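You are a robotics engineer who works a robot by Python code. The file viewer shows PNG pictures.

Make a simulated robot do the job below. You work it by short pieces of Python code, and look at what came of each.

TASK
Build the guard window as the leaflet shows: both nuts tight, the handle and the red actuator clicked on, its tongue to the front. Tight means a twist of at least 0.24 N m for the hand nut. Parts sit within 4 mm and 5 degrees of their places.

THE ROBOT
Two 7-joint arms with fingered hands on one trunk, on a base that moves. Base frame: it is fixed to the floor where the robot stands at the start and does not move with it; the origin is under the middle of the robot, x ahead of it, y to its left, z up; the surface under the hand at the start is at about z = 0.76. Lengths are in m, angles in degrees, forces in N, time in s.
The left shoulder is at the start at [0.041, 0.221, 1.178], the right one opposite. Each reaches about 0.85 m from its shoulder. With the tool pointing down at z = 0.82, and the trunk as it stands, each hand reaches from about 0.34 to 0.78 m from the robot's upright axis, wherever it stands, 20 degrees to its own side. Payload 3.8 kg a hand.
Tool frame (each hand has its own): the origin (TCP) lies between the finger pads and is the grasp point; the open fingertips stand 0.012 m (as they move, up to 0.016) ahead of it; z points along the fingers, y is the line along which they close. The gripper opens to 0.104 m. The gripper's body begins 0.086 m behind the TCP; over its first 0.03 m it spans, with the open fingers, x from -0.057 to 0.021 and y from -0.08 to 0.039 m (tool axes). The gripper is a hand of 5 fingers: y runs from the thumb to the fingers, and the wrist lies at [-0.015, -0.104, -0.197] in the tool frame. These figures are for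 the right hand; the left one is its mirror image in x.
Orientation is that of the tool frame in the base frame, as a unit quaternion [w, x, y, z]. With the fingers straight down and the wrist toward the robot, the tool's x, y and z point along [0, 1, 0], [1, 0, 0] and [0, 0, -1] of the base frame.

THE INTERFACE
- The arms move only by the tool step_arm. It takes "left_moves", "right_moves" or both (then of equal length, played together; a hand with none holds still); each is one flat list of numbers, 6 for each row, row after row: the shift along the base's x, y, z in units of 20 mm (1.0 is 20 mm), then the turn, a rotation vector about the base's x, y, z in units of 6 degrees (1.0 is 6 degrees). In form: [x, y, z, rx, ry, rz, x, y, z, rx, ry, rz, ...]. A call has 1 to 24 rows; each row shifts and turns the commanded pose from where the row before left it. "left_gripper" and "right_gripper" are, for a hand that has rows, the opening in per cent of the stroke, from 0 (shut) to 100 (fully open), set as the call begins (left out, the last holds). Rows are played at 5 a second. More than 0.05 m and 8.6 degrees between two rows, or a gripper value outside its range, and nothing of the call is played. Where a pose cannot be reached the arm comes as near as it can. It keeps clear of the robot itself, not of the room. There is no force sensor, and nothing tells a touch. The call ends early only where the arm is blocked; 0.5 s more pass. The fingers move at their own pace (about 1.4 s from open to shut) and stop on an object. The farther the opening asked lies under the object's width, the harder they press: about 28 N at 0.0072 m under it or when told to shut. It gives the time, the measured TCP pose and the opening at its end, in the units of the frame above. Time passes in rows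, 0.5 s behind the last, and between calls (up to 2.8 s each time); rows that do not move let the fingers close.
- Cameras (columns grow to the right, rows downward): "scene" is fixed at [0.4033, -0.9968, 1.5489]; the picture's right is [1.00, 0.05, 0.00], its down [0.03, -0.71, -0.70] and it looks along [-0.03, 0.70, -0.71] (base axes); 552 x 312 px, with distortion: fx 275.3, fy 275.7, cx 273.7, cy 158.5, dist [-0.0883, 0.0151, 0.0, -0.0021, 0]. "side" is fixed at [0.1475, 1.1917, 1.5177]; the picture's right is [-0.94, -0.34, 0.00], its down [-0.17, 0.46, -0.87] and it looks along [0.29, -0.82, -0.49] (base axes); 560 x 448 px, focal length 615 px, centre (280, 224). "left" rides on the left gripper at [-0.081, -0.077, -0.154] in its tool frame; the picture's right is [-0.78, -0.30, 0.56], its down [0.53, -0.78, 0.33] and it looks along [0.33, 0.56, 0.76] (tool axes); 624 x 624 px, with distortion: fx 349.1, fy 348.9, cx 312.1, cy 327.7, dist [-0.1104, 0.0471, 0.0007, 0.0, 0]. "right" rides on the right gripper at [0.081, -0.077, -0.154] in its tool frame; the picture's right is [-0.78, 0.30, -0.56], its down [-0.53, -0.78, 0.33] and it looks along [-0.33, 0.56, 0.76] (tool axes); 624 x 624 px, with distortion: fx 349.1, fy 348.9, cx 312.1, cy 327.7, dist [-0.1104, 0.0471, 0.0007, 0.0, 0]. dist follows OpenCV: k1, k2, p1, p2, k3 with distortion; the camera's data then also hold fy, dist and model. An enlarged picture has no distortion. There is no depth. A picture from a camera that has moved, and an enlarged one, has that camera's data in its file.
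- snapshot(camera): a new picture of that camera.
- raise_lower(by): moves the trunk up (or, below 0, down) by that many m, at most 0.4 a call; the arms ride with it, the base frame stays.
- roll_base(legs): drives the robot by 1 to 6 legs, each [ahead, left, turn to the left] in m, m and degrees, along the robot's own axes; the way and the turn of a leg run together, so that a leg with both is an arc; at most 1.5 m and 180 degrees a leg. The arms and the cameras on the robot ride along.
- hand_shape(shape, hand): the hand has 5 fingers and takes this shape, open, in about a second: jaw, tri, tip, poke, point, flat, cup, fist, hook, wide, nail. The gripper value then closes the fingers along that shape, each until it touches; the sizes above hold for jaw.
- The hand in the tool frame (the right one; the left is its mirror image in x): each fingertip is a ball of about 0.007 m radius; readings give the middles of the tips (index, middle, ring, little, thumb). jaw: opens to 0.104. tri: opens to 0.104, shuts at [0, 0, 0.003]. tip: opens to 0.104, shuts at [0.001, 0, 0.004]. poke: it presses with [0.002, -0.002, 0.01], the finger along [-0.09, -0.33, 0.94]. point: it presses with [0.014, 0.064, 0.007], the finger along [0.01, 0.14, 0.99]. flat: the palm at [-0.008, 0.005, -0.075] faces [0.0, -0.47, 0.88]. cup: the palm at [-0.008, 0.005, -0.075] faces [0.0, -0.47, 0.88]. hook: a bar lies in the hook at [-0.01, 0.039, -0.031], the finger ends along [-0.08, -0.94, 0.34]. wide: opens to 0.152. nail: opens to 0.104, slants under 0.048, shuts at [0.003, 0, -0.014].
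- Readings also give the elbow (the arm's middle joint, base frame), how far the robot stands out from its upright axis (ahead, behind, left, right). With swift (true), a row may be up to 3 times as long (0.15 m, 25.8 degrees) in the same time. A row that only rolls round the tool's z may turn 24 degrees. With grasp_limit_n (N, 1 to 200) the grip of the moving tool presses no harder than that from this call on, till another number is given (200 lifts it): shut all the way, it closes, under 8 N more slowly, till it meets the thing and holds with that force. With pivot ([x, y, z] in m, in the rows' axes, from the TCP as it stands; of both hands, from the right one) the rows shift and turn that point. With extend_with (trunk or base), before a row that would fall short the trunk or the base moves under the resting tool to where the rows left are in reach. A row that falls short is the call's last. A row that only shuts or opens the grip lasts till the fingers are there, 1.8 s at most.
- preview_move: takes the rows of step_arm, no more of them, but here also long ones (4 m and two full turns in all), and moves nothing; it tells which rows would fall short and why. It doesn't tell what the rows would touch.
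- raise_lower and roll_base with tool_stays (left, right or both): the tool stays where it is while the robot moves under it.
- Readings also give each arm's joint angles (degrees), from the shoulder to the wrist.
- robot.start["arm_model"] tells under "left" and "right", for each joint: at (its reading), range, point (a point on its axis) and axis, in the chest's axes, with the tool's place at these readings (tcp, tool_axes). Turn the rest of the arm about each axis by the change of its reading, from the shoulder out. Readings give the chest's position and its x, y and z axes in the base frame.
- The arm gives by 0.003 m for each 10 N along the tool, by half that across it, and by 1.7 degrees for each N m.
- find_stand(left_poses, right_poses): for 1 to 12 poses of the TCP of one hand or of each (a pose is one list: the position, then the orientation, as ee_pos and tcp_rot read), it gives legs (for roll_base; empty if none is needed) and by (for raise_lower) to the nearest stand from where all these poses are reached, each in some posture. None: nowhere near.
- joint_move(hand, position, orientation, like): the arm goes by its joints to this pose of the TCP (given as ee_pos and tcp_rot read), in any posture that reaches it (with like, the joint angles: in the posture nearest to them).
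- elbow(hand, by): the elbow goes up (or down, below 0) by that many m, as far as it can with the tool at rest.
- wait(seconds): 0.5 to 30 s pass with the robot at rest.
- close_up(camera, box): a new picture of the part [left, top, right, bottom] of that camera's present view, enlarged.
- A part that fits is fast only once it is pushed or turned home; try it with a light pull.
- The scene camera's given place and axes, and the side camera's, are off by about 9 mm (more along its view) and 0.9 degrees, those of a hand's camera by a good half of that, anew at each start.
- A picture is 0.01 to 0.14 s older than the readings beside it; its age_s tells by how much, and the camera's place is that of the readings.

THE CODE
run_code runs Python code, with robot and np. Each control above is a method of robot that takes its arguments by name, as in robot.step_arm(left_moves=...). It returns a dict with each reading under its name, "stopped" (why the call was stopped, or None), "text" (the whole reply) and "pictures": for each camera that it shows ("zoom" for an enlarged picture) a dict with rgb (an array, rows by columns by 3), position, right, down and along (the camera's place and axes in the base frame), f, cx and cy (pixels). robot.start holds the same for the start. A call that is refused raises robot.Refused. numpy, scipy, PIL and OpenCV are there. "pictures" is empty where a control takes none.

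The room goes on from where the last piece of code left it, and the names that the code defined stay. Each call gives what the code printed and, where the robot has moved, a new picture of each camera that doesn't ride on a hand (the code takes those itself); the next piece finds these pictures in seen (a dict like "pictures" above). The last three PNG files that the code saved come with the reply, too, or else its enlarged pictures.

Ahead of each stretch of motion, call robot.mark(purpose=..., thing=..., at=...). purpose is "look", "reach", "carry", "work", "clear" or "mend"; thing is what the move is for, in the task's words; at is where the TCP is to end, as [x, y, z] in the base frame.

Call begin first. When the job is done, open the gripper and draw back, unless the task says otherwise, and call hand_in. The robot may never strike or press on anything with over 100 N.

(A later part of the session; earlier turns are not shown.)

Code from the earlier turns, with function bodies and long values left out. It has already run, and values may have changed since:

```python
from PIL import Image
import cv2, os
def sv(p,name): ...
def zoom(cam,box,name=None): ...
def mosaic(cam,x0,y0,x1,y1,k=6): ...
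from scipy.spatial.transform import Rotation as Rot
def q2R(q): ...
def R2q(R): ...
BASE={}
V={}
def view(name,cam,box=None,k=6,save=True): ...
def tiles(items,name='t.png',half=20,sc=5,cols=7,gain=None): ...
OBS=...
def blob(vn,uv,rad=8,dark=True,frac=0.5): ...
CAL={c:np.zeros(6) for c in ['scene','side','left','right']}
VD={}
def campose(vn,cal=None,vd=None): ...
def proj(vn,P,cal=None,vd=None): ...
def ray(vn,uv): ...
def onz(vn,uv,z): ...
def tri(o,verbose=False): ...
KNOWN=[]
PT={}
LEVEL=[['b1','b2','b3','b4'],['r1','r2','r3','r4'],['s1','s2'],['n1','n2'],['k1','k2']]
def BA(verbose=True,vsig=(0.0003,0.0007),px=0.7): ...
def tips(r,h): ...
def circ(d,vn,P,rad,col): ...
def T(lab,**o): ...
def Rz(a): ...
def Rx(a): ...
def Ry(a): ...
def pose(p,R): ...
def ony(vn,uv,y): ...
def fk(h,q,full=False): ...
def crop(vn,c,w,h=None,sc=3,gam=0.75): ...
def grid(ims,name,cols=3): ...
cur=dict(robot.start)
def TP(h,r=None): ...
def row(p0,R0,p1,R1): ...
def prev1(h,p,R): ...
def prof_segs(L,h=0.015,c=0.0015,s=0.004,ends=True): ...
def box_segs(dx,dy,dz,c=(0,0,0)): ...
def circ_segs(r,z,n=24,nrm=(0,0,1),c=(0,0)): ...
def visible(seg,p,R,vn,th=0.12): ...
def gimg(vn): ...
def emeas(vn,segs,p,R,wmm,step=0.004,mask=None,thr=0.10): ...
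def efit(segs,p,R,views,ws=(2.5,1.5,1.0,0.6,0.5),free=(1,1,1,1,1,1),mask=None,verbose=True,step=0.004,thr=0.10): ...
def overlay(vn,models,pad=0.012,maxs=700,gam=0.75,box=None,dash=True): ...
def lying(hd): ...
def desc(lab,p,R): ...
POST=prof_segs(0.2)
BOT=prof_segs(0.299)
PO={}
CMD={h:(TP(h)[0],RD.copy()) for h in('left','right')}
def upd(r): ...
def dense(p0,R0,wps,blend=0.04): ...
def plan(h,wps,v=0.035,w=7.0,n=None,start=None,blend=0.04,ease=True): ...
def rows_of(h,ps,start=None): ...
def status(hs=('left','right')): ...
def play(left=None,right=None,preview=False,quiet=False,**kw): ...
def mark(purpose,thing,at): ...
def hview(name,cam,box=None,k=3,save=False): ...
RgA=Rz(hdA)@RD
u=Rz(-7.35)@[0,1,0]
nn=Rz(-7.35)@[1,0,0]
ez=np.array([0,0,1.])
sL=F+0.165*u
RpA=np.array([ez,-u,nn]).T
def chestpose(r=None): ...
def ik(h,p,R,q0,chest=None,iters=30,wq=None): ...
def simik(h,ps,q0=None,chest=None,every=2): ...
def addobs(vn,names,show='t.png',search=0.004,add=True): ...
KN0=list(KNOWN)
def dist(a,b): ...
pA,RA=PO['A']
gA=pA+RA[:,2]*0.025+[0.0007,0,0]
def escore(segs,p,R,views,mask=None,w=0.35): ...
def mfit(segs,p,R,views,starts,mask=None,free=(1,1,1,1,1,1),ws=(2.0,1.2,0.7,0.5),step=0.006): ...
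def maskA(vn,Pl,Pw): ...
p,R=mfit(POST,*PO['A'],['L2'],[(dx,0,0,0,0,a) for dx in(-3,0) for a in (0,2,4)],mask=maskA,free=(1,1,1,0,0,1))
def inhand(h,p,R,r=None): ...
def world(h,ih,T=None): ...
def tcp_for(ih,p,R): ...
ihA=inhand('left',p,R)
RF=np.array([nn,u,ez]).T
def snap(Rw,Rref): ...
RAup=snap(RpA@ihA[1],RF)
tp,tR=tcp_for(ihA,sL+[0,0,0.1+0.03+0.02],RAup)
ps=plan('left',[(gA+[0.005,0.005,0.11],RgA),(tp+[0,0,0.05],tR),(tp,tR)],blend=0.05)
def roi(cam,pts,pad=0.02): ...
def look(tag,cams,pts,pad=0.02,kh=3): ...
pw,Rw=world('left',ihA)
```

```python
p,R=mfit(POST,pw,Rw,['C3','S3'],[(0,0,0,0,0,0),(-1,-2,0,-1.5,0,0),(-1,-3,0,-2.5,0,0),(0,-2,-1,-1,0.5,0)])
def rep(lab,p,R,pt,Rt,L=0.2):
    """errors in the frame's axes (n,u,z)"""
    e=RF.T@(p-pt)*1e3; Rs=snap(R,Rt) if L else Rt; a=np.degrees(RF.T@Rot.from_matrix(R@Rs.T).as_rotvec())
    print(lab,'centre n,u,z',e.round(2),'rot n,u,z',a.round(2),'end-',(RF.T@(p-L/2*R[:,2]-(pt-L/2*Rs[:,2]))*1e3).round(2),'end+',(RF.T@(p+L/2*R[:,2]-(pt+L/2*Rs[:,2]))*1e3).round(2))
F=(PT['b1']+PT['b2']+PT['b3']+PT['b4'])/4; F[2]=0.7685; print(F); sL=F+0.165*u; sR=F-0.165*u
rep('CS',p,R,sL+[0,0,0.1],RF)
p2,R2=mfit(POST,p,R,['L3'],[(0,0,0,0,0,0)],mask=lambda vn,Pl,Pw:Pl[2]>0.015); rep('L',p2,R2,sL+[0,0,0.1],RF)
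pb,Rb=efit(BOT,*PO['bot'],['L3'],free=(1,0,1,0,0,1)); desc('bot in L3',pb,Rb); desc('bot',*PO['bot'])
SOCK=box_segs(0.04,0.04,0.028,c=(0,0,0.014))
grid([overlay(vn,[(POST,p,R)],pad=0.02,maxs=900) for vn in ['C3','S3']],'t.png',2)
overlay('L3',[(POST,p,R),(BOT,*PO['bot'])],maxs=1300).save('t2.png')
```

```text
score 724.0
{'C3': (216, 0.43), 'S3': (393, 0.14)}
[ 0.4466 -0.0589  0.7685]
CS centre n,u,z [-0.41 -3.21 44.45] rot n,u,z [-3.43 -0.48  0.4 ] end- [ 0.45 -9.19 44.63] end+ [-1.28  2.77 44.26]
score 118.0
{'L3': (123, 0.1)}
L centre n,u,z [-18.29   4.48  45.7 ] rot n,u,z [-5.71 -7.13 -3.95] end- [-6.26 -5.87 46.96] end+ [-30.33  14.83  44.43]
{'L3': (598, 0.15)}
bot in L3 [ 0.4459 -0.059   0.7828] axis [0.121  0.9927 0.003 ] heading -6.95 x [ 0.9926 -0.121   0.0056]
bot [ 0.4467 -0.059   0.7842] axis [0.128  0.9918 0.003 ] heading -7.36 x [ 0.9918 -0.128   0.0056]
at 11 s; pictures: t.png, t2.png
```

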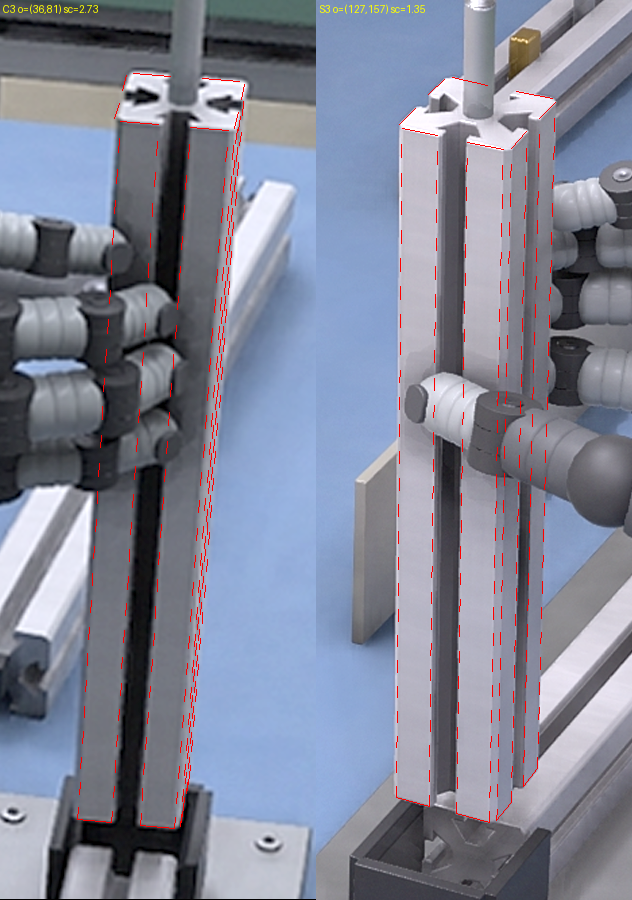

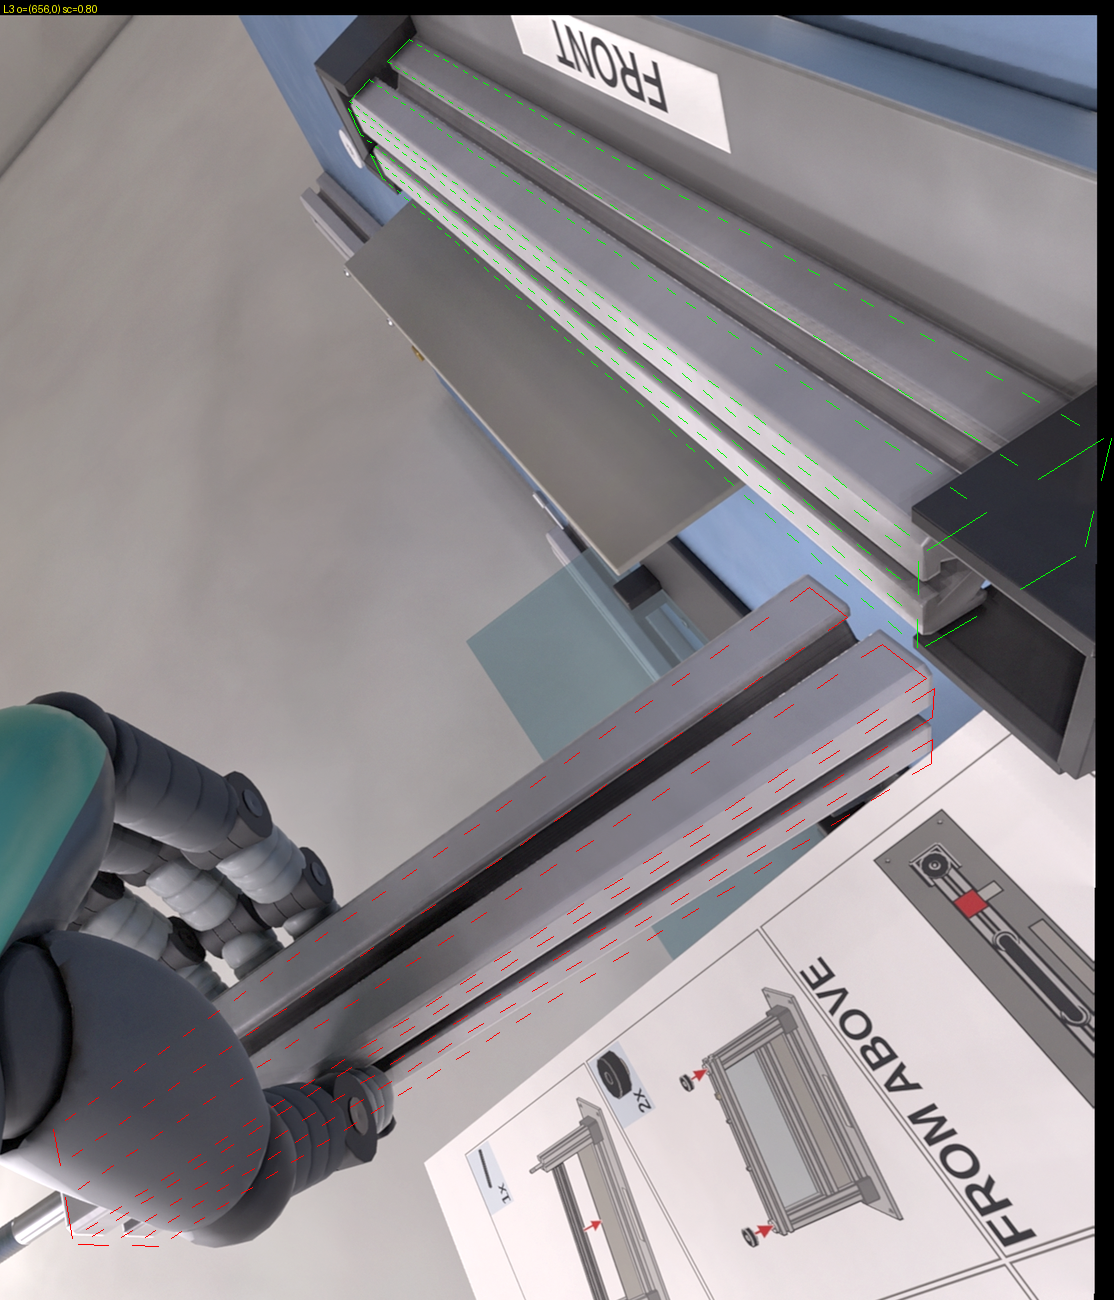

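```python
sc=1300/(2052-0) 
def ov2px(x,y,o,sc): return (o[0]+x/sc,o[1]+y/sc)
o=(656,0); sc=0.80
NEW={
'FL1':{'L0':(1007,1372),'S0':(890,807),'C0':(618,630),'L3':ov2px(731,152,o,sc)},
'FL2':{'L0':(1025,1423),'S0':(925,818),'C0':(596,628),'L3':ov2px(718,73,o,sc)},
'FL3':{'L0':(1352,1362),'S0':(1019,704),'C0':(577,716)},
'FL4':{'L0':(1324,1306),'S0':(982,695),'C0':(599,718),'L3':ov2px(524,54,o,sc)},
'LT':{'C0':(1046,287),'S0l':(862,53),'L3':ov2px(424,1163,o,sc)},
'K1':{'L3':ov2px(617,571,o,sc)},
'K2':{'L3':ov2px(345,263,o,sc)},
'W1':{'S0l':(1146.5,655),'L0':(616,1071),'L3':ov2px(940,811,o,sc)},
'W2':{'S0l':(1170,707),'L0':(641,1100),'L3':ov2px(874,861,o,sc)},
}
tiles([(p,vn,uv) for p,o_ in NEW.items() for vn,uv in o_.items()],half=20,sc=5)
```

```text
at 11 s; pictures: t.png
```

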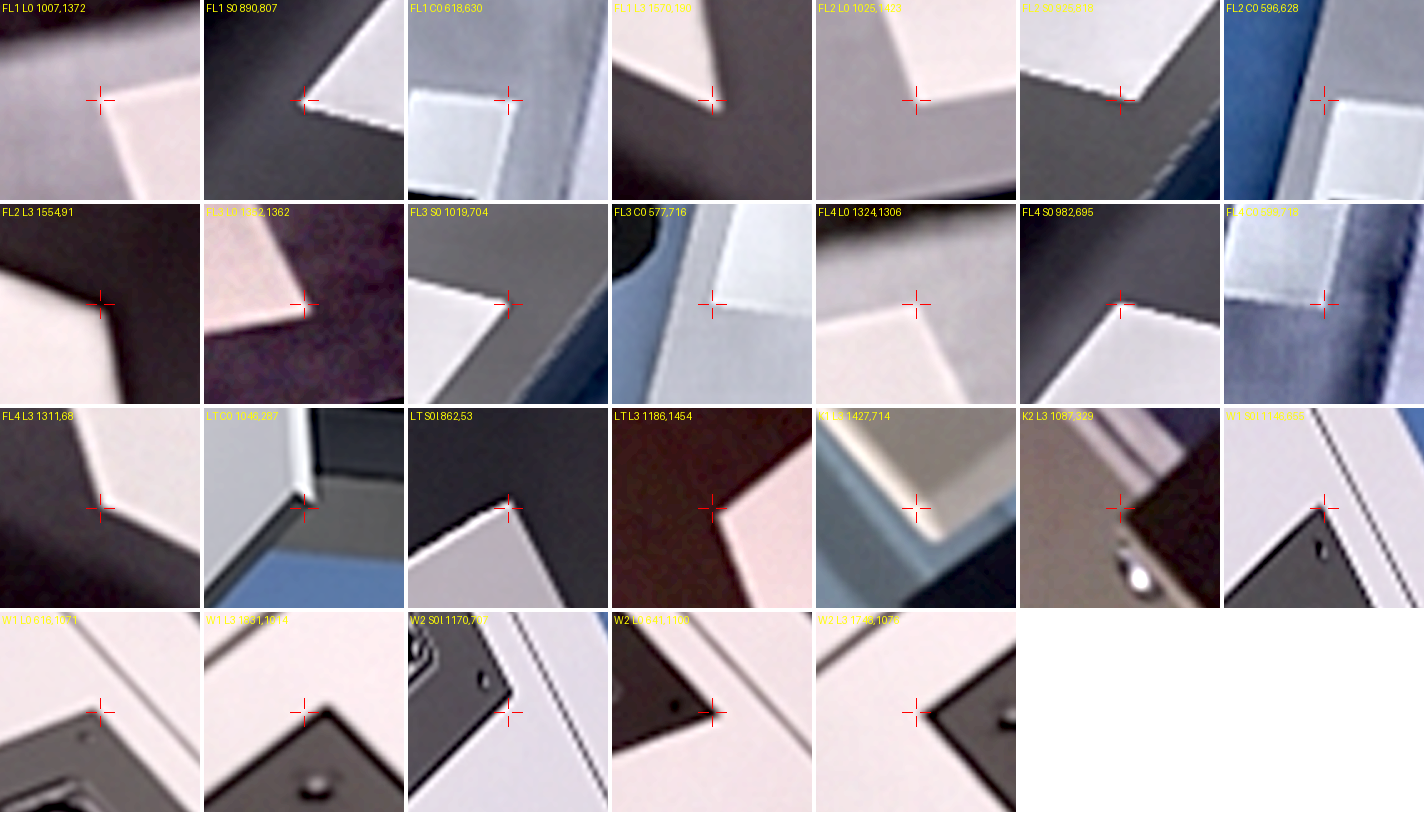

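```python
D={'FL1':{'L0':(0.2,-1.4),'S0':(-0.8,0.6),'C0':(1.2,-0.5),'L3':(1.4,2.2)},'FL2':{'L0':(0,1),'S0':(3.4,0.2),'C0':(2.4,0),'L3':(1.6,1.2)},'FL3':{'L0':(1.8,2.2),'S0':(0.5,-0.4),'C0':(0.5,-0.2)},'FL4':{'L0':(0.2,0.5),'S0':(-0.2,-0.3),'C0':(1.2,0),'L3':(0.2,0)},'LT':{'C0':(-1.6,-3.5),'S0l':(0.2,-0.8),'L3':(0.6,1.2)}}
for p_ in D: OBS[p_]={vn:tuple(np.array(NEW[p_][vn])+d) for vn,d in D[p_].items()}
OBS['k1']['L3']=tuple(np.array(NEW['K1']['L3'])+[4,4]); OBS['k2']['L3']=tuple(np.array(NEW['K2']['L3'])+[1,1.4])
OBS['W1']={'S0l':(1145.8,654.5),'L0':(615.2,1070.2),'L3':tuple(np.array(NEW['W2']['L3'])+[1.2,0.6])}
OBS['W2']={'S0l':(1171,703),'L0':(642.2,1100.4),'L3':tuple(np.array(NEW['W1']['L3'])+[4.6,-1.4])}
LEVEL.append(['FL1','FL2','FL3','FL4'])
KNOWN[:]=[(a,b,c,0.002) for a,b,c,d in KN0]
BA()
print(dist('b1','b3'),dist('b2','b4'),dist('b1','b2'),dist('b3','b4'),dist('r1','r3'),dist('r1','r2'))
def setF():
    global F,u,nn,RF,sL,sR
    F=(PT['b1']+PT['b2']+PT['b3']+PT['b4'])/4; F[2]=np.mean([PT['FL%d'%i][2] for i in(1,2,3,4)])-0.0003
    u=PT['b1']+PT['b2']-PT['b3']-PT['b4']; u[2]=0; u/=np.linalg.norm(u); nn=np.cross(u,ez); RF=np.array([nn,u,ez]).T; sL=F+0.165*u; sR=F-0.165*u
    print('F',F,'heading',np.degrees(np.arctan2(-u[0],u[1])))
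setF()
PO['bot']=efit(BOT,*PO['bot'],['C0','S0','R0','L0','L3','L1']); rep('bot',*PO['bot'],F+[0,0,0.015],lying(-7.37),0.299)
p,R=efit(POST,p,R,['C3','S3']); rep('CS',p,R,sL+[0,0,0.1],RF)
mk=lambda vn,Pl,Pw:vn[0]=='L' and Pl[2]>0.015
p,R=efit(POST,p,R,['C3','S3','L3'],mask=mk); rep('CSL',p,R,sL+[0,0,0.1],RF)
overlay('L3',[(POST,p,R),(BOT,*PO['bot'])],maxs=1100).save('t2.png')
```

```text
cost 44.44189187853554 240 114
scene [ 11.1 -15.4  18.7] [-0.31  0.7  -0.39] sd [1.7 1.4 1.6] [0.07 0.09 0.06]
side [-3.5  5.1  4.9] [ 0.03 -0.45 -0.27] sd [1.6 1.5 2.1] [0.06 0.06 0.06]
left [-5.8 -0.7  0.5] [-0.22 -0.42 -0.58] sd [0.6 0.5 0.5] [0.06 0.06 0.04]
right [ 1.6 -0.6  0.9] [0.23 0.33 0.03] sd [1.  0.8 0.9] [0.09 0.12 0.08]
L0 [-0.18 -0.15 -0.08] [ 0.006 -0.012 -0.024]
L1 [ 0.18 -0.03  0.13] [0.    0.014 0.035]
L3 [-0.06  0.17 -0.04] [-0.011 -0.01  -0.022]
R0 [ 0.02 -0.01  0.01] [0.005 0.007 0.001]
b1 [0.4342 0.1472 0.7702] [0.6 0.6 0.6] {'C0': [0.7, 0.2], 'S0': [0.1, 0.2], 'L0': [0.1, 0.1]}
b2 [0.5096 0.1376 0.7702] [0.6 0.7 0.6] {'C0': [0.6, 0.1], 'S0': [0.2, 0.2]}
b3 [ 0.3824 -0.2559  0.7702] [0.5 0.5 0.6] {'C0': [-0.2, -0.2], 'R0': [0.1, 0.1], 'L1': [-0.1, -0.0]}
b4 [ 0.4578 -0.2654  0.7702] [0.5 0.5 0.6] {'C0': [-0.2, -0.3], 'R0': [-0.1, 0.2], 'L1': [-0.1, -0.3]}
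r1 [ 0.6775 -0.048   0.7679] [0.6 0.6 0.6] {'C0': [0.1, 0.1], 'R0': [0.1, 0.2], 'L0': [-0.1, 0.1], 'L1': [-0.1, 0.0]}
r2 [ 0.7607 -0.0586  0.7679] [0.7 0.6 0.6] {'C0': [0.0, 0.1], 'R0': [-0.0, 0.1], 'L0': [-0.1, 0.0]}
r3 [ 0.6597 -0.187   0.7678] [0.6 0.6 0.6] {'C0': [-0.2, 0.2], 'R0': [0.0, -0.1], 'L0': [0.0, -0.3], 'S0': [0.2, 0.2], 'L1': [-0.2, 0.0]}
r4 [ 0.7428 -0.1976  0.7678] [0.7 0.6 0.6] {'R0': [-0.3, -0.0], 'L0': [0.1, -0.3]}
s1 [ 0.4949 -0.4754  0.7673] [0.6 0.8 0.7] {'C0': [0.1, -0.0], 'R0': [0.1, 0.0], 'S0': [0.1, 0.2]}
s2 [ 0.7111 -0.6239  0.7673] [0.8 1.  0.7] {'C0': [0.0, -0.1], 'S0': [0.0, -0.2]}
n1 [ 0.3922 -0.5135  0.7783] [0.6 0.8 0.7] {'C0': [0.0, 0.0], 'R0': [-0.0, 0.0]}
n2 [ 0.2537 -0.5398  0.7783] [0.6 0.9 0.7] {'C0': [0.3, -0.1], 'R0': [0.0, 0.1], 'S0': [0.1, 0.0]}
k1 [ 0.5439 -0.0506  0.8156] [0.5 0.5 0.5] {'C0': [0.5, -0.1], 'L0': [-0.8, 0.2], 'S0': [-0.5, 0.2], 'L1': [-0.0, -0.3], 'L3': [-0.4, -1.2]}
k2 [ 0.5067 -0.362   0.8156] [0.5 0.6 0.5] {'C0': [0.3, -0.0], 'R0': [0.1, -0.5], 'S0': [0.5, -0.1], 'L1': [0.5, 0.4], 'L3': [-0.5, 1.2]}
lf1 [0.7322 0.0448 0.7632] [0.8 0.7 0.8] {'C0': [-0.7, 0.2], 'R0': [0.2, -0.3], 'L0': [-0.3, -0.1], 'L1': [0.2, -0.0]}
FL1 [ 0.4246 -0.0061  0.7686] [0.5 0.5 0.5] {'L0': [0.2, 0.7], 'S0': [0.1, 0.0], 'C0': [0.6, 0.7], 'L3': [0.1, 0.3]}
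FL2 [ 0.4086 -0.0038  0.7686] [0.5 0.5 0.5] {'L0': [0.4, 0.6], 'S0': [-0.3, -0.1], 'C0': [0.0, -0.5], 'L3': [-0.0, 0.2]}
FL3 [ 0.3961 -0.1031  0.7686] [0.5 0.5 0.6] {'L0': [0.1, 0.1], 'S0': [-0.6, -0.2], 'C0': [-0.9, -0.1]}
FL4 [ 0.4122 -0.105   0.7687] [0.4 0.5 0.6] {'L0': [-0.5, -0.8], 'S0': [-0.7, -0.4], 'C0': [-0.8, 0.3], 'L3': [-0.0, -1.0]}
LT [0.6908 0.0501 1.0258] [0.7 0.6 0.5] {'C0': [-0.5, -0.4], 'S0l': [-0.1, -0.3], 'L3': [0.5, -0.2]}
W1 [0.5711 0.0788 0.8138] [0.5 0.5 0.5] {'S0l': [0.5, -0.1], 'L0': [0.0, -0.3], 'L3': [0.2, 0.2]}
W2 [0.5606 0.0802 0.7954] [0.6 0.5 0.6] {'S0l': [0.5, 0.4], 'L0': [0.9, -0.3], 'L3': [-0.1, 0.6]}
406.4 406.4 76.0 76.0 140.1 83.9
F [ 0.446  -0.0591  0.7683] heading -7.315782571457422
{'C0': (310, 0.31), 'S0': (554, 0.38), 'R0': (75, 0.19), 'L0': (193, 0.14), 'L3': (606, 0.17), 'L1': (109, 0.21)}
bot centre n,u,z [ 0.09 -0.2  -0.04] rot n,u,z [-0.06 -0.06  0.07] end- [ 0.28 -0.2   0.11] end+ [-0.1  -0.2  -0.19]
{'C3': (219, 0.39), 'S3': (396, 0.13)}
CS centre n,u,z [-0.7  -3.12 44.2 ] rot n,u,z [-3.49 -0.53  0.11] end- [ 0.22 -9.21 44.39] end+ [-1.62  2.96 44.01]
{'C3': (217, 0.47), 'S3': (393, 0.13), 'L3': (209, 0.18)}
CSL centre n,u,z [-0.38 -3.95 44.23] rot n,u,z [-3.75 -0.64  0.19] end- [  0.74 -10.48  44.45] end+ [-1.51  2.58 44.01]
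at 11 s; pictures: t2.png
```

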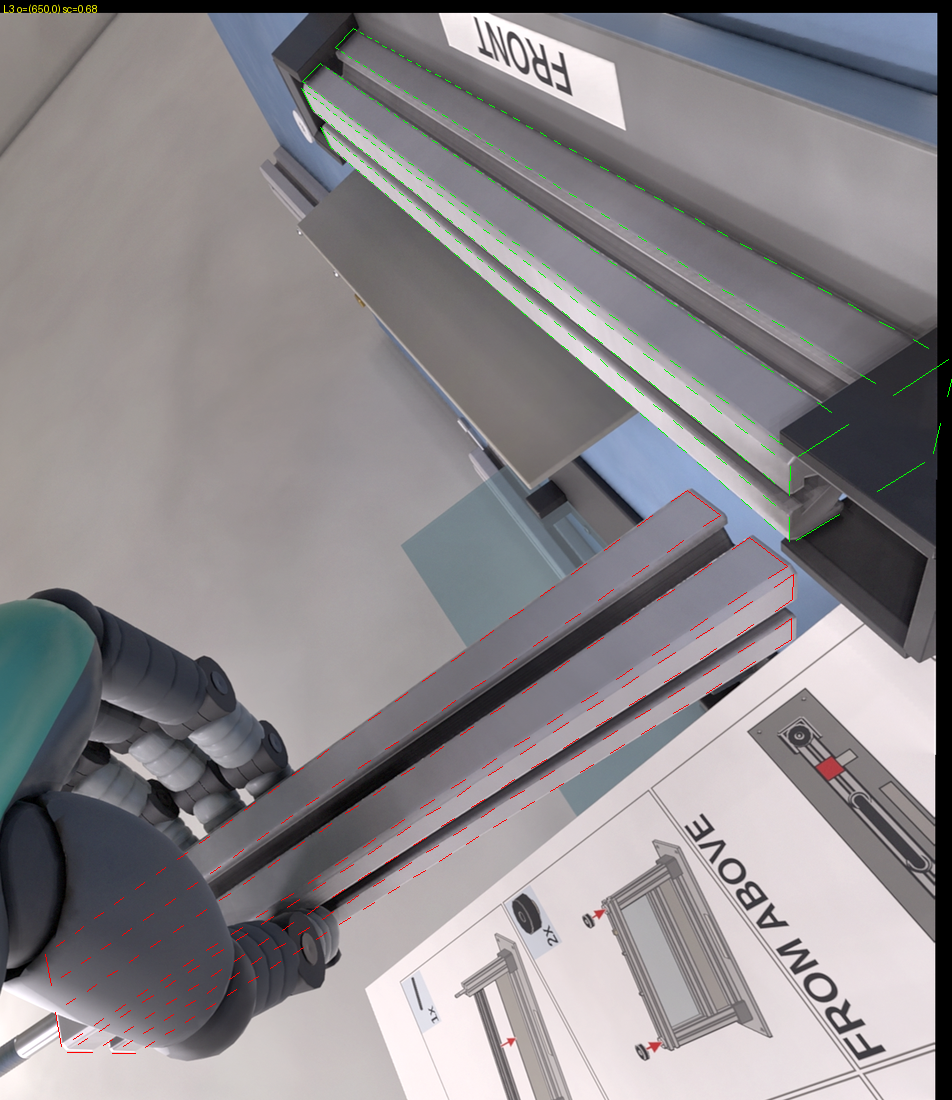

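```python
r=robot.snapshot(camera='left'); print(r.keys(), r['text'], r['pictures']['left']['position'], V['L3']['pos'])
vs=look('4',['scene','side'],[pw+[0,0,0.15],sL,PT['b1'],PT['b2']],0.03)
hview('L4','left',[-30,-30,654,654],k=3)
print(np.abs(V['L4']['rgb'].astype(float)-V['L3']['rgb']).mean())
p,R=mfit(POST,p,R,['C4','S4','L4'],[(0,0,0,0,0,0),(0,-1,0,0,0,0),(-1,-1,0,0,0,0),(0,-1,0,0,0,2),(0,-1,0,0,0,-2),(0,-1.5,0.5,0.5,0,0)],mask=mk); rep('CSL',p,R,sL+[0,0,0.1],RF)
grid([overlay(vn,[(POST,p,R)],pad=0.01,maxs=900) for vn in ['C4','S4']],'t.png',2)
overlay('L4',[(POST,p,R)],maxs=1100).save('t2.png')
```

```text
dict_keys(['stopped', 'text', 'taken', 'pictures']) taken [0.3202 0.2011 0.8577] [0.3202 0.2011 0.8577]
4.230830838105299
score 840.0
{'C4': (217, 0.48), 'S4': (386, 0.12), 'L4': (199, 0.19)}
CSL centre n,u,z [-0.33 -4.07 44.31] rot n,u,z [-3.82 -0.69  0.06] end- [  0.86 -10.74  44.54] end+ [-1.53  2.59 44.08]
at 11 s; pictures: t.png, t2.png
```

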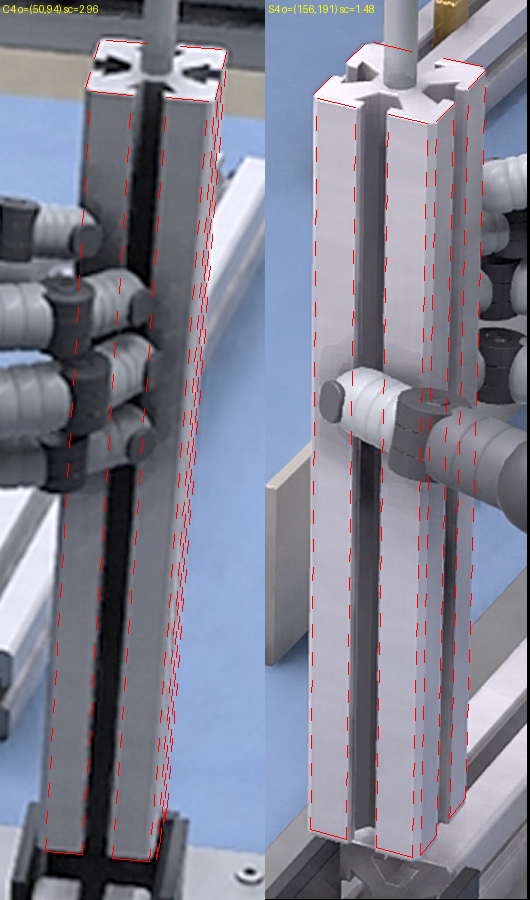

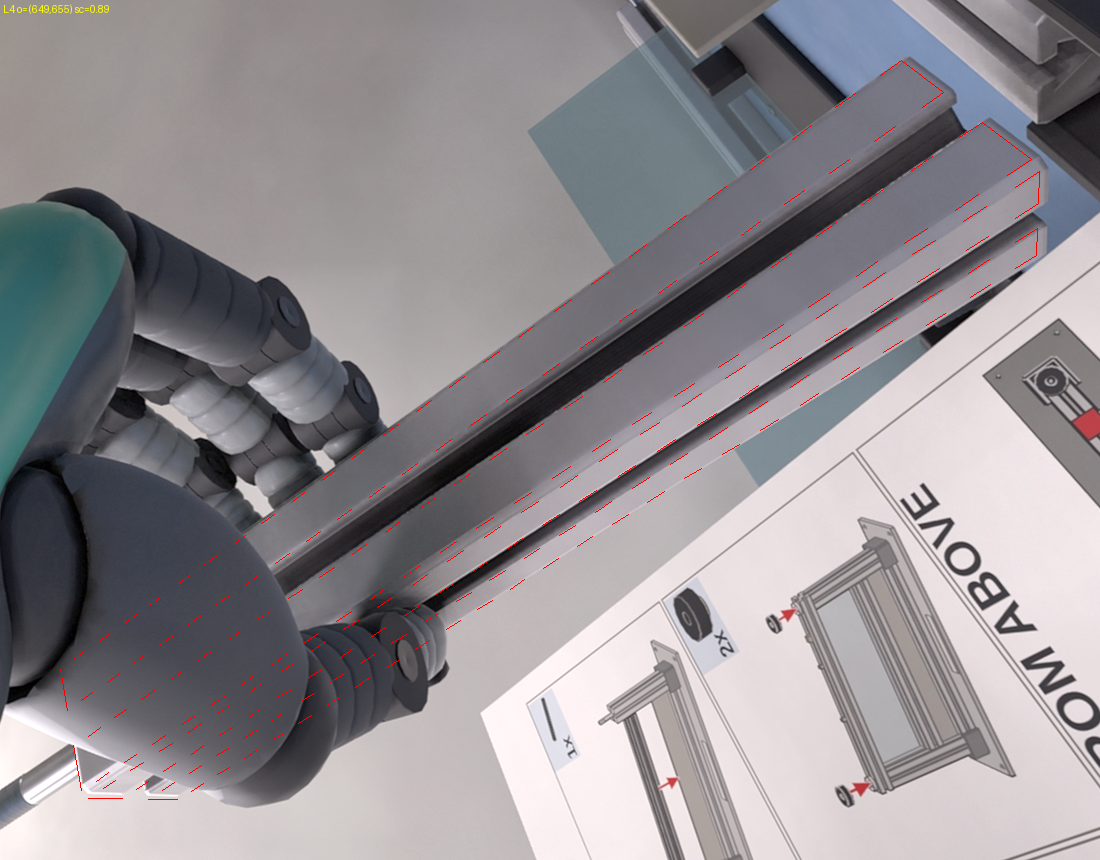

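```python
ihA=inhand('left',p,R); print(ihA)
RAup=snap(R,RF)
tp,tR=tcp_for(ihA,sL+[0,0,0.1+0.039],RAup)
ps=plan('left',[(tp,tR)],v=0.005,w=1.5); ps+= [ps[-1]]*2
r=play(ps); print(cur['left_fingertips'],cur['chest position'])
pw,Rw=world('left',ihA)
vs=look('5',['scene','side'],[pw+[0,0,0.15],sL,PT['b1'],PT['b2']],0.03)
hview('L5','left',[-30,-30,654,654],k=3)
rep('pred',pw,Rw,sL+[0,0,0.1],RF)
p,R=mfit(POST,pw,Rw,['C5','S5','L5'],[(0,0,0,0,0,0),(0,-1,0,0,0,0),(0,1,-1,0,0,0),(0,0,-1,0,0,2),(0,0,-1,0,0,-2)],mask=mk); rep('CSL',p,R,sL+[0,0,0.1],RF)
grid([overlay(vn,[(POST,p,R)],pad=0.03,maxs=900) for vn in ['C5','S5']],'t.png',2)
overlay('L5',[(POST,p,R),(BOT,*PO['bot'])],maxs=1100).save('t2.png')
```

```text
(array([-0.0249,  0.0007,  0.0032]), array([[ 0.0848,  0.0171,  0.9963],
       [ 0.9962, -0.0198, -0.0844],
       [ 0.0183,  0.9997, -0.0187]]))
t 12.2 6 rows
left [0.4639 0.1029 0.9303] err mm [-0.2 -0.6 -2. ] deg [-0.2   0.1   0.14] w 0.0192 elbow [0.1697, 0.4851, 1.1406] q [85.5, 68.1, -124.1, 127.6, -77.3, -35.7, 48.3]
[[-0.0071, 0.0174, 0.0048], [0.0114, 0.0177, 0.0046], [0.0275, 0.0161, -0.0007], [0.0424, 0.0151, -0.0123], [-0.0013, -0.0206, 0.0027]] [0.0012, -0.0009, 1.1834]
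pred centre n,u,z [-0.19 -0.72 37.01] rot n,u,z [-0.21  0.08  0.14] end- [-0.32 -1.09 37.01] end+ [-0.06 -0.35 37.01]
score 840.0
{'C5': (213, 0.41), 'S5': (392, 0.15), 'L5': (181, 0.22)}
CSL centre n,u,z [-0.48 -1.31 36.48] rot n,u,z [-0.31 -0.01 -0.21] end- [-0.47 -1.84 36.48] end+ [-0.49 -0.78 36.48]
at 12 s; pictures: scene, side, t.png, t2.png
```

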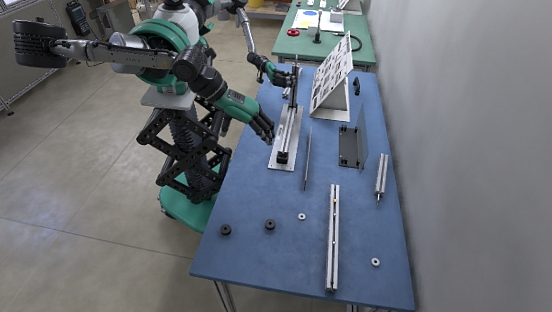

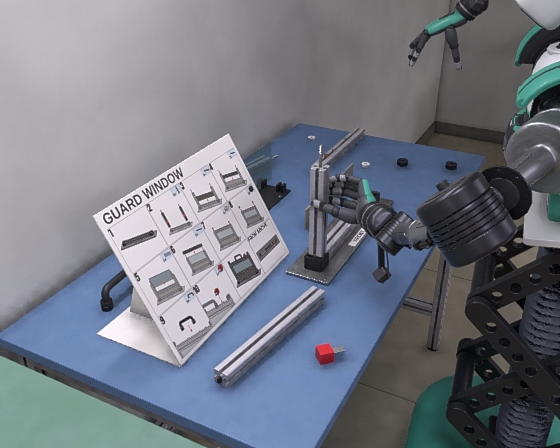

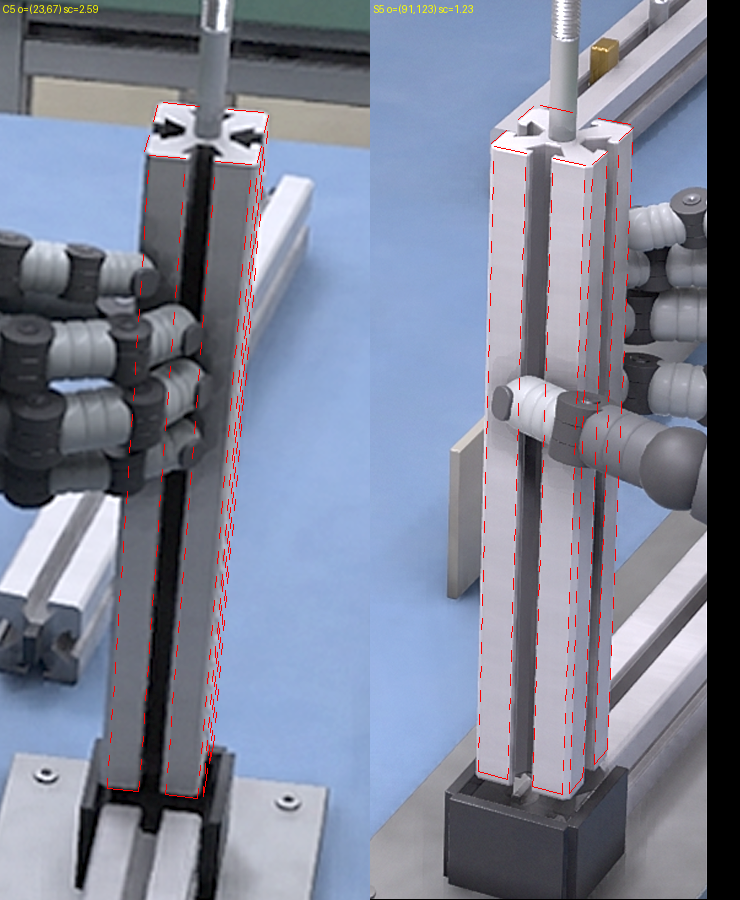

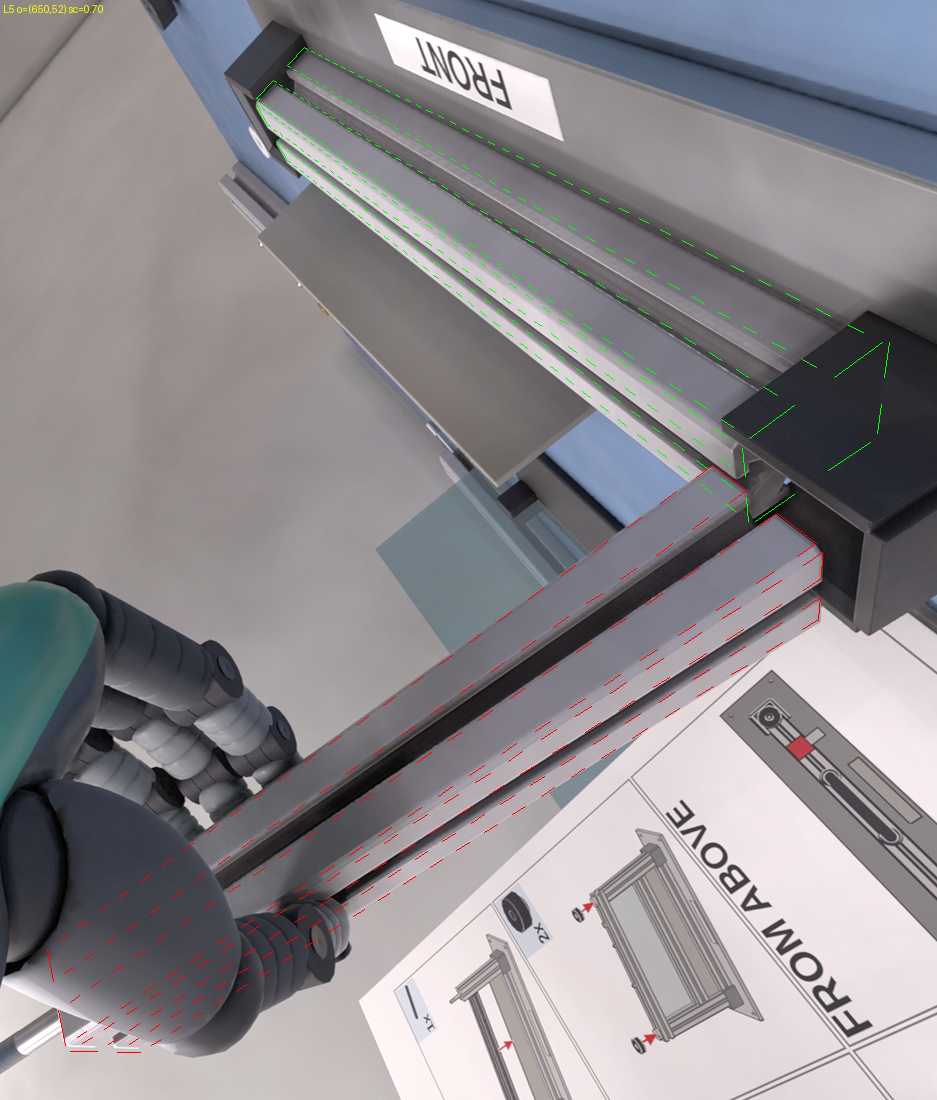

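```python
def transfer(p,va,vb,nrm=(0,0,1),size=0.004,search=0.003,uva=None,P=None):
    P=PT[p] if P is None else P; n=np.array(nrm,float); n/=np.linalg.norm(n)
    a=np.cross(n,[1,0.3,0.1]); a/=np.linalg.norm(a); b=np.cross(n,a)
    Q=np.array([P+size*(i*a+j*b) for i,j in((-1,-1),(1,-1),(1,1),(-1,1))])
    ua=proj(va,Q)+((np.array(OBS[p][va]) if uva is None else uva)-proj(va,P)); ub=proj(vb,Q); c=proj(vb,P)
    ppm=V[vb]['f']/np.linalg.norm(P-V[vb]['pos']); h=int(max(7,size*ppm)); s=int(search*ppm)+2
    H,W=V[vb]['rgb'].shape[:2]
    if not(h+s<c[0]<W-h-s-1 and h+s<c[1]<H-h-s-1): return None,0
    Hm=cv2.getPerspectiveTransform(ua.astype(np.float32),(ub-c+h).astype(np.float32))
    t=cv2.warpPerspective(V[va]['rgb'].astype(np.float32).mean(2),Hm,(2*h+1,2*h+1),flags=cv2.INTER_CUBIC)
    ci=np.round(c).astype(int); g=V[vb]['rgb'][ci[1]-h-s:ci[1]+h+s+1,ci[0]-h-s:ci[0]+h+s+1].astype(np.float32).mean(2)
    m=cv2.matchTemplate(g,t,cv2.TM_CCOEFF_NORMED); j,i=np.unravel_index(m.argmax(),m.shape)
    if not(0<i<m.shape[1]-1 and 0<j<m.shape[0]-1): return None,0
    dx=0.5*(m[j,i-1]-m[j,i+1])/(m[j,i-1]-2*m[j,i]+m[j,i+1]); dy=0.5*(m[j-1,i]-m[j+1,i])/(m[j-1,i]-2*m[j,i]+m[j+1,i])
    return (float(ci[0]-s+i+dx),float(ci[1]-s+j+dy)),float(m[j,i])
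LN=np.array([-0.86,0.11,0.5])
for p_,nr in [('FL1',ez),('FL2',ez),('FL4',ez),('LT',LN),('W1',LN),('W2',LN),('k1',-nn),('k2',-nn)]:
    uv,sc_=transfer(p_,'L3','L5',nr); print(p_,None if uv is None else (np.array(uv)-proj('L5',PT[p_])).round(1),round(sc_,3))
    if uv is not None and sc_>0.9: OBS[p_]['L5']=uv
    del OBS[p_]['L3']
VD.pop('L3',None)
def BAq(**k):
    import io,contextlib
    f=io.StringIO()
    with contextlib.redirect_stdout(f): BA(**k)
    L=f.getvalue().split('\n'); print('\n'.join(l for l in L if l.split(' ')[0] in ('cost','scene','side','left','right') or l.split(' ')[0] in V))
    bad=[(p,vn,(proj(vn,PT[p])-uv).round(1).tolist()) for p in OBS if p in PT for vn,uv in OBS[p].items() if np.abs(proj(vn,PT[p])-uv).max()>1.3]
    print('large:',bad); setF()
BAq()
PO['bot']=efit(BOT,*PO['bot'],['C0','S0','R0','L0','L5','L1']); rep('bot',*PO['bot'],F+[0,0,0.015],lying(-7.37),0.299)
p,R=mfit(POST,p,R,['C5','S5','L5'],[(0,0,0,0,0,0),(0,-0.7,0,0,0,0),(0,0.7,0,0,0,0)],mask=mk); rep('CSL',p,R,sL+[0,0,0.1],RF)
overlay('L5',[(POST,p,R),(BOT,*PO['bot'])],maxs=1000,box=[1450,450,1950,1050]).save('t2.png')
```

```text
FL1 [-7.6  5.5] 0.997
FL2 [-8.1  6. ] 0.998
FL4 [-4.2  4.6] 0.998
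LT [-4.  -2.3] 0.994
W1 [-8.4  0.7] 0.992
W2 [-9.   0.9] 0.998
k1 [0.2 6.3] 0.876
k2 [-0.7 -1.2] 0.969
cost 43.01143384237299 238 114
scene [ 11.3 -15.3  19. ] [-0.29  0.67 -0.39] sd [1.7 1.4 1.7] [0.07 0.09 0.06]
side [-2.6  3.9  6.6] [ 0.02 -0.46 -0.28] sd [1.6 1.5 2.1] [0.06 0.06 0.06]
left [-5.6 -1.3 -0.1] [-0.28 -0.42 -0.59] sd [0.6 0.5 0.5] [0.07 0.06 0.05]
right [ 1.8 -0.3  0.8] [0.26 0.34 0.01] sd [1.  0.8 0.9] [0.09 0.12 0.08]
L0 [-0.16 -0.09 -0.05] [ 0.009 -0.01  -0.011]
L1 [ 0.13 -0.09  0.15] [0.012 0.006 0.034]
L5 [-0.02  0.16 -0.11] [-0.026 -0.005 -0.035]
R0 [ 0.02 -0.    0.01] [0.005 0.007 0.   ]
large: [('k2', 'L5', [-0.7, 1.4])]
F [ 0.4456 -0.0597  0.7692] heading -7.306004594368614
{'C0': (310, 0.34), 'S0': (552, 0.35), 'R0': (75, 0.25), 'L0': (191, 0.16), 'L5': (591, 0.19), 'L1': (109, 0.19)}
bot centre n,u,z [ 0.18  0.   -0.02] rot n,u,z [-0.   -0.13  0.11] end- [ 0.47 -0.   -0.02] end+ [-0.12  0.   -0.03]
score 910.0
{'C5': (213, 0.39), 'S5': (404, 0.14), 'L5': (218, 0.15)}
CSL centre n,u,z [-0.67 -0.66 35.95] rot n,u,z [-0.04  0.17  0.17] end- [-0.96 -0.73 35.95] end+ [-0.38 -0.6  35.95]
at 12 s; pictures: t2.png
```

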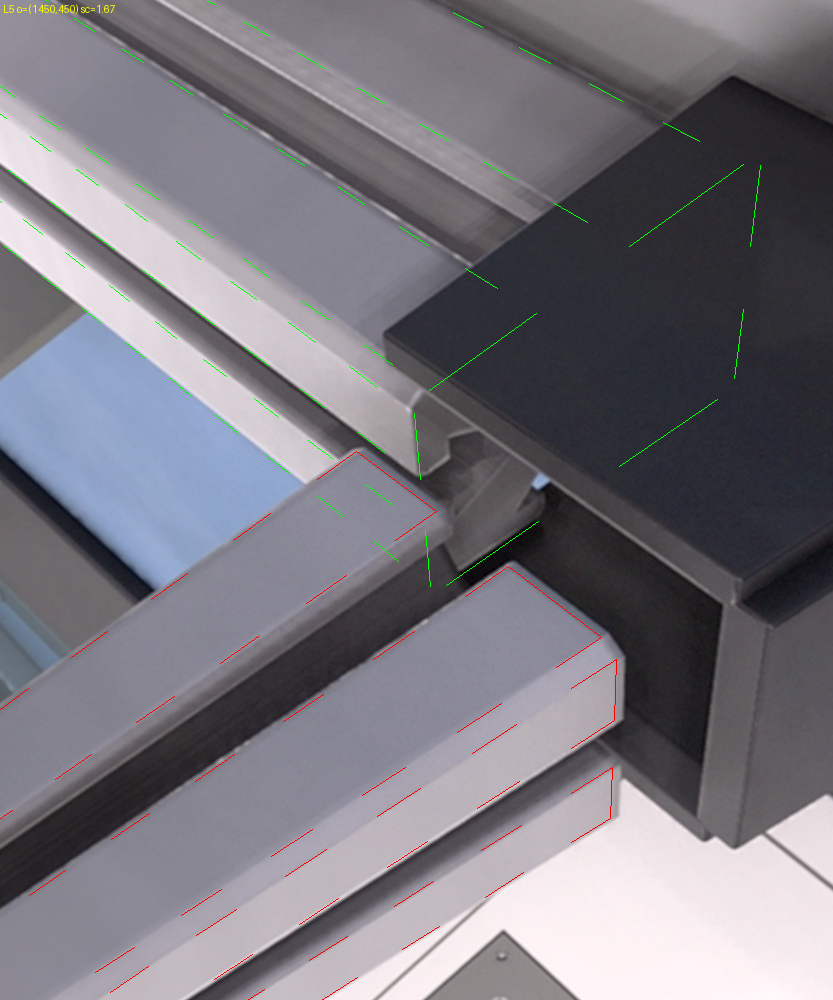

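```python
POST=prof_segs(0.2,c=0.002); MID=prof_segs(0.299,c=0.002); TOP=prof_segs(0.36,c=0.002); BOT=prof_segs(0.299,c=0.002)
p,R=efit(POST,p,R,['C5','S5','L5'],mask=mk,ws=(1,0.6,0.5)); rep('CSL',p,R,sL+[0,0,0.1],RF)
ihA=inhand('left',p,R)
c0,cR=CMD['left']
d=0.0009*nn+0.0014*u
ps=[(c0+d+[0,0,-0.001],cR),(c0+d+[0,0,-0.004],cR),(c0+d+[0,0,-0.008],cR),(c0+d+[0,0,-0.012],cR),(c0+d+[0,0,-0.015],cR)]
r=play(ps); print(cur['left_fingertips'])
pw,Rw=world('left',ihA); rep('pred',pw,Rw,sL+[0,0,0.1],RF)
vs=look('6',['scene','side'],[pw+[0,0,0.15],sL],0.03)
hview('L6','left',[230,80,654,520],k=3)
p,R=efit(POST,pw,Rw,['C6','S6','L6'],mask=lambda vn,Pl,Pw:mk(vn,Pl,Pw) or Pw[2]<0.802); rep('CSL',p,R,sL+[0,0,0.1],RF)
grid([overlay(vn,[(POST,p,R)],pad=0.03,maxs=700) for vn in ['S6','L6']],'t.png',2)
```

```text
{'C5': (209, 0.45), 'S5': (403, 0.21), 'L5': (185, 0.14)}
CSL centre n,u,z [-0.72 -0.54 35.99] rot n,u,z [0.05 0.21 0.68] end- [-1.08 -0.45 35.99] end+ [-0.36 -0.62 35.99]
t 13.5 5 rows
left [0.4646 0.1011 0.922 ] err mm [-0.6 -3.7  4.7] deg [-0.33 -0.61  0.02] w 0.0192 elbow [0.1701, 0.4789, 1.1361] q [83.7, 66.6, -124.0, 125.5, -79.9, -37.4, 49.9]
[[-0.0061, 0.017, 0.0036], [0.0114, 0.0177, 0.0046], [0.0274, 0.0173, 0.0001], [0.0434, 0.016, -0.012], [0.0021, -0.0208, 0.0032]]
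pred centre n,u,z [ 0.53 -2.25 27.71] rot n,u,z [ 0.01 -0.52  0.57] end- [ 1.44 -2.24 27.72] end+ [-0.38 -2.27 27.71]
{'C6': (179, 0.45), 'S6': (385, 0.22), 'L6': (142, 0.22)}
CSL centre n,u,z [ 0.68 -1.89 29.38] rot n,u,z [ 1.22 -0.43 -0.85] end- [ 1.44  0.23 29.4 ] end+ [-0.09 -4.   29.35]
at 14 s; pictures: scene, side, t.png
```

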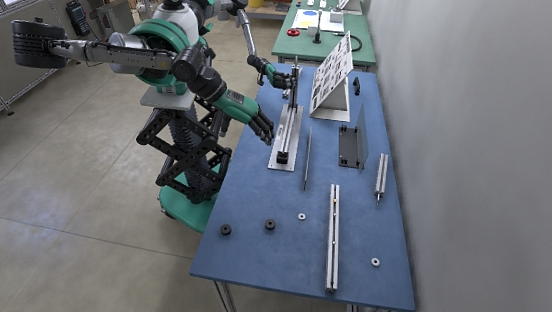

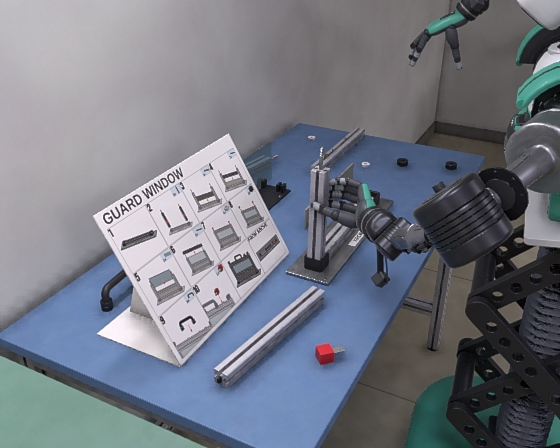

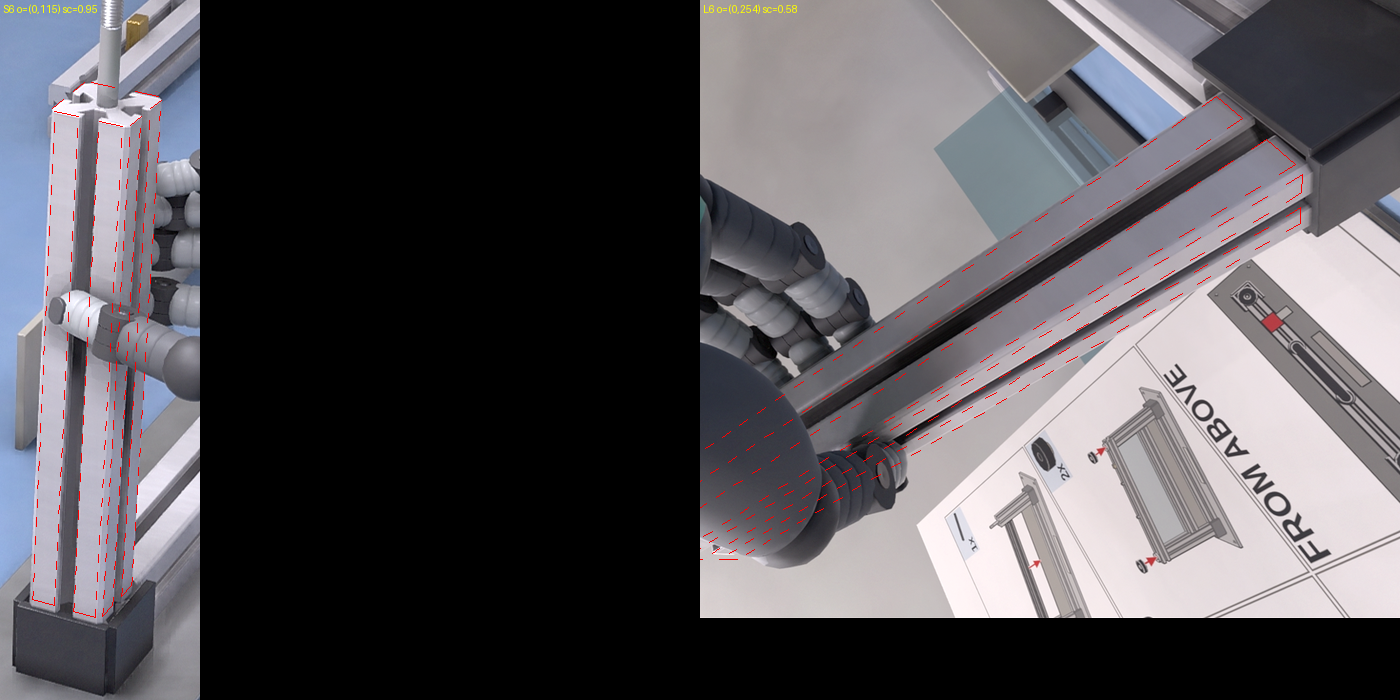

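```python
p,R=mfit(POST,p,R,['C6','S6','L6'],[(0,0,0,0,0,0),(0,-1,-1,0,0,0),(0,-1,-2,0,0,0),(-1,-1,-2,0,0,1),(0,0,-2,0,0,2)],mask=lambda vn,Pl,Pw:mk(vn,Pl,Pw)); rep('CSL',p,R,sL+[0,0,0.1],RF)
hview('L6z','left',roi('left',[sL+[0,0,0.028]],0.028),k=6)
c=sL+[0,0,0.028]
ims=[crop('C6',proj('C6',c),50,sc=7,gam=0.55),crop('S6',proj('S6',c),100,sc=3.5,gam=0.55),crop('L6z',proj('L6z',c),350,sc=1,gam=0.55)]
uv=proj('L6z',c); ims.append(overlay('L6z',[(POST,p,R),(BOT,*PO['bot'])],box=[uv[0]-350,uv[1]-350,uv[0]+350,uv[1]+350],gam=0.55))
grid(ims,'t.png',2)
```

```text
score 830.0
{'C6': (179, 0.43), 'S6': (403, 0.25), 'L6': (195, 0.13)}
CSL centre n,u,z [ 0.84 -2.51 28.29] rot n,u,z [ 2.43  0.07 -0.37] end- [ 0.72  1.73 28.38] end+ [ 0.95 -6.76 28.2 ]
at 14 s; pictures: t.png
```

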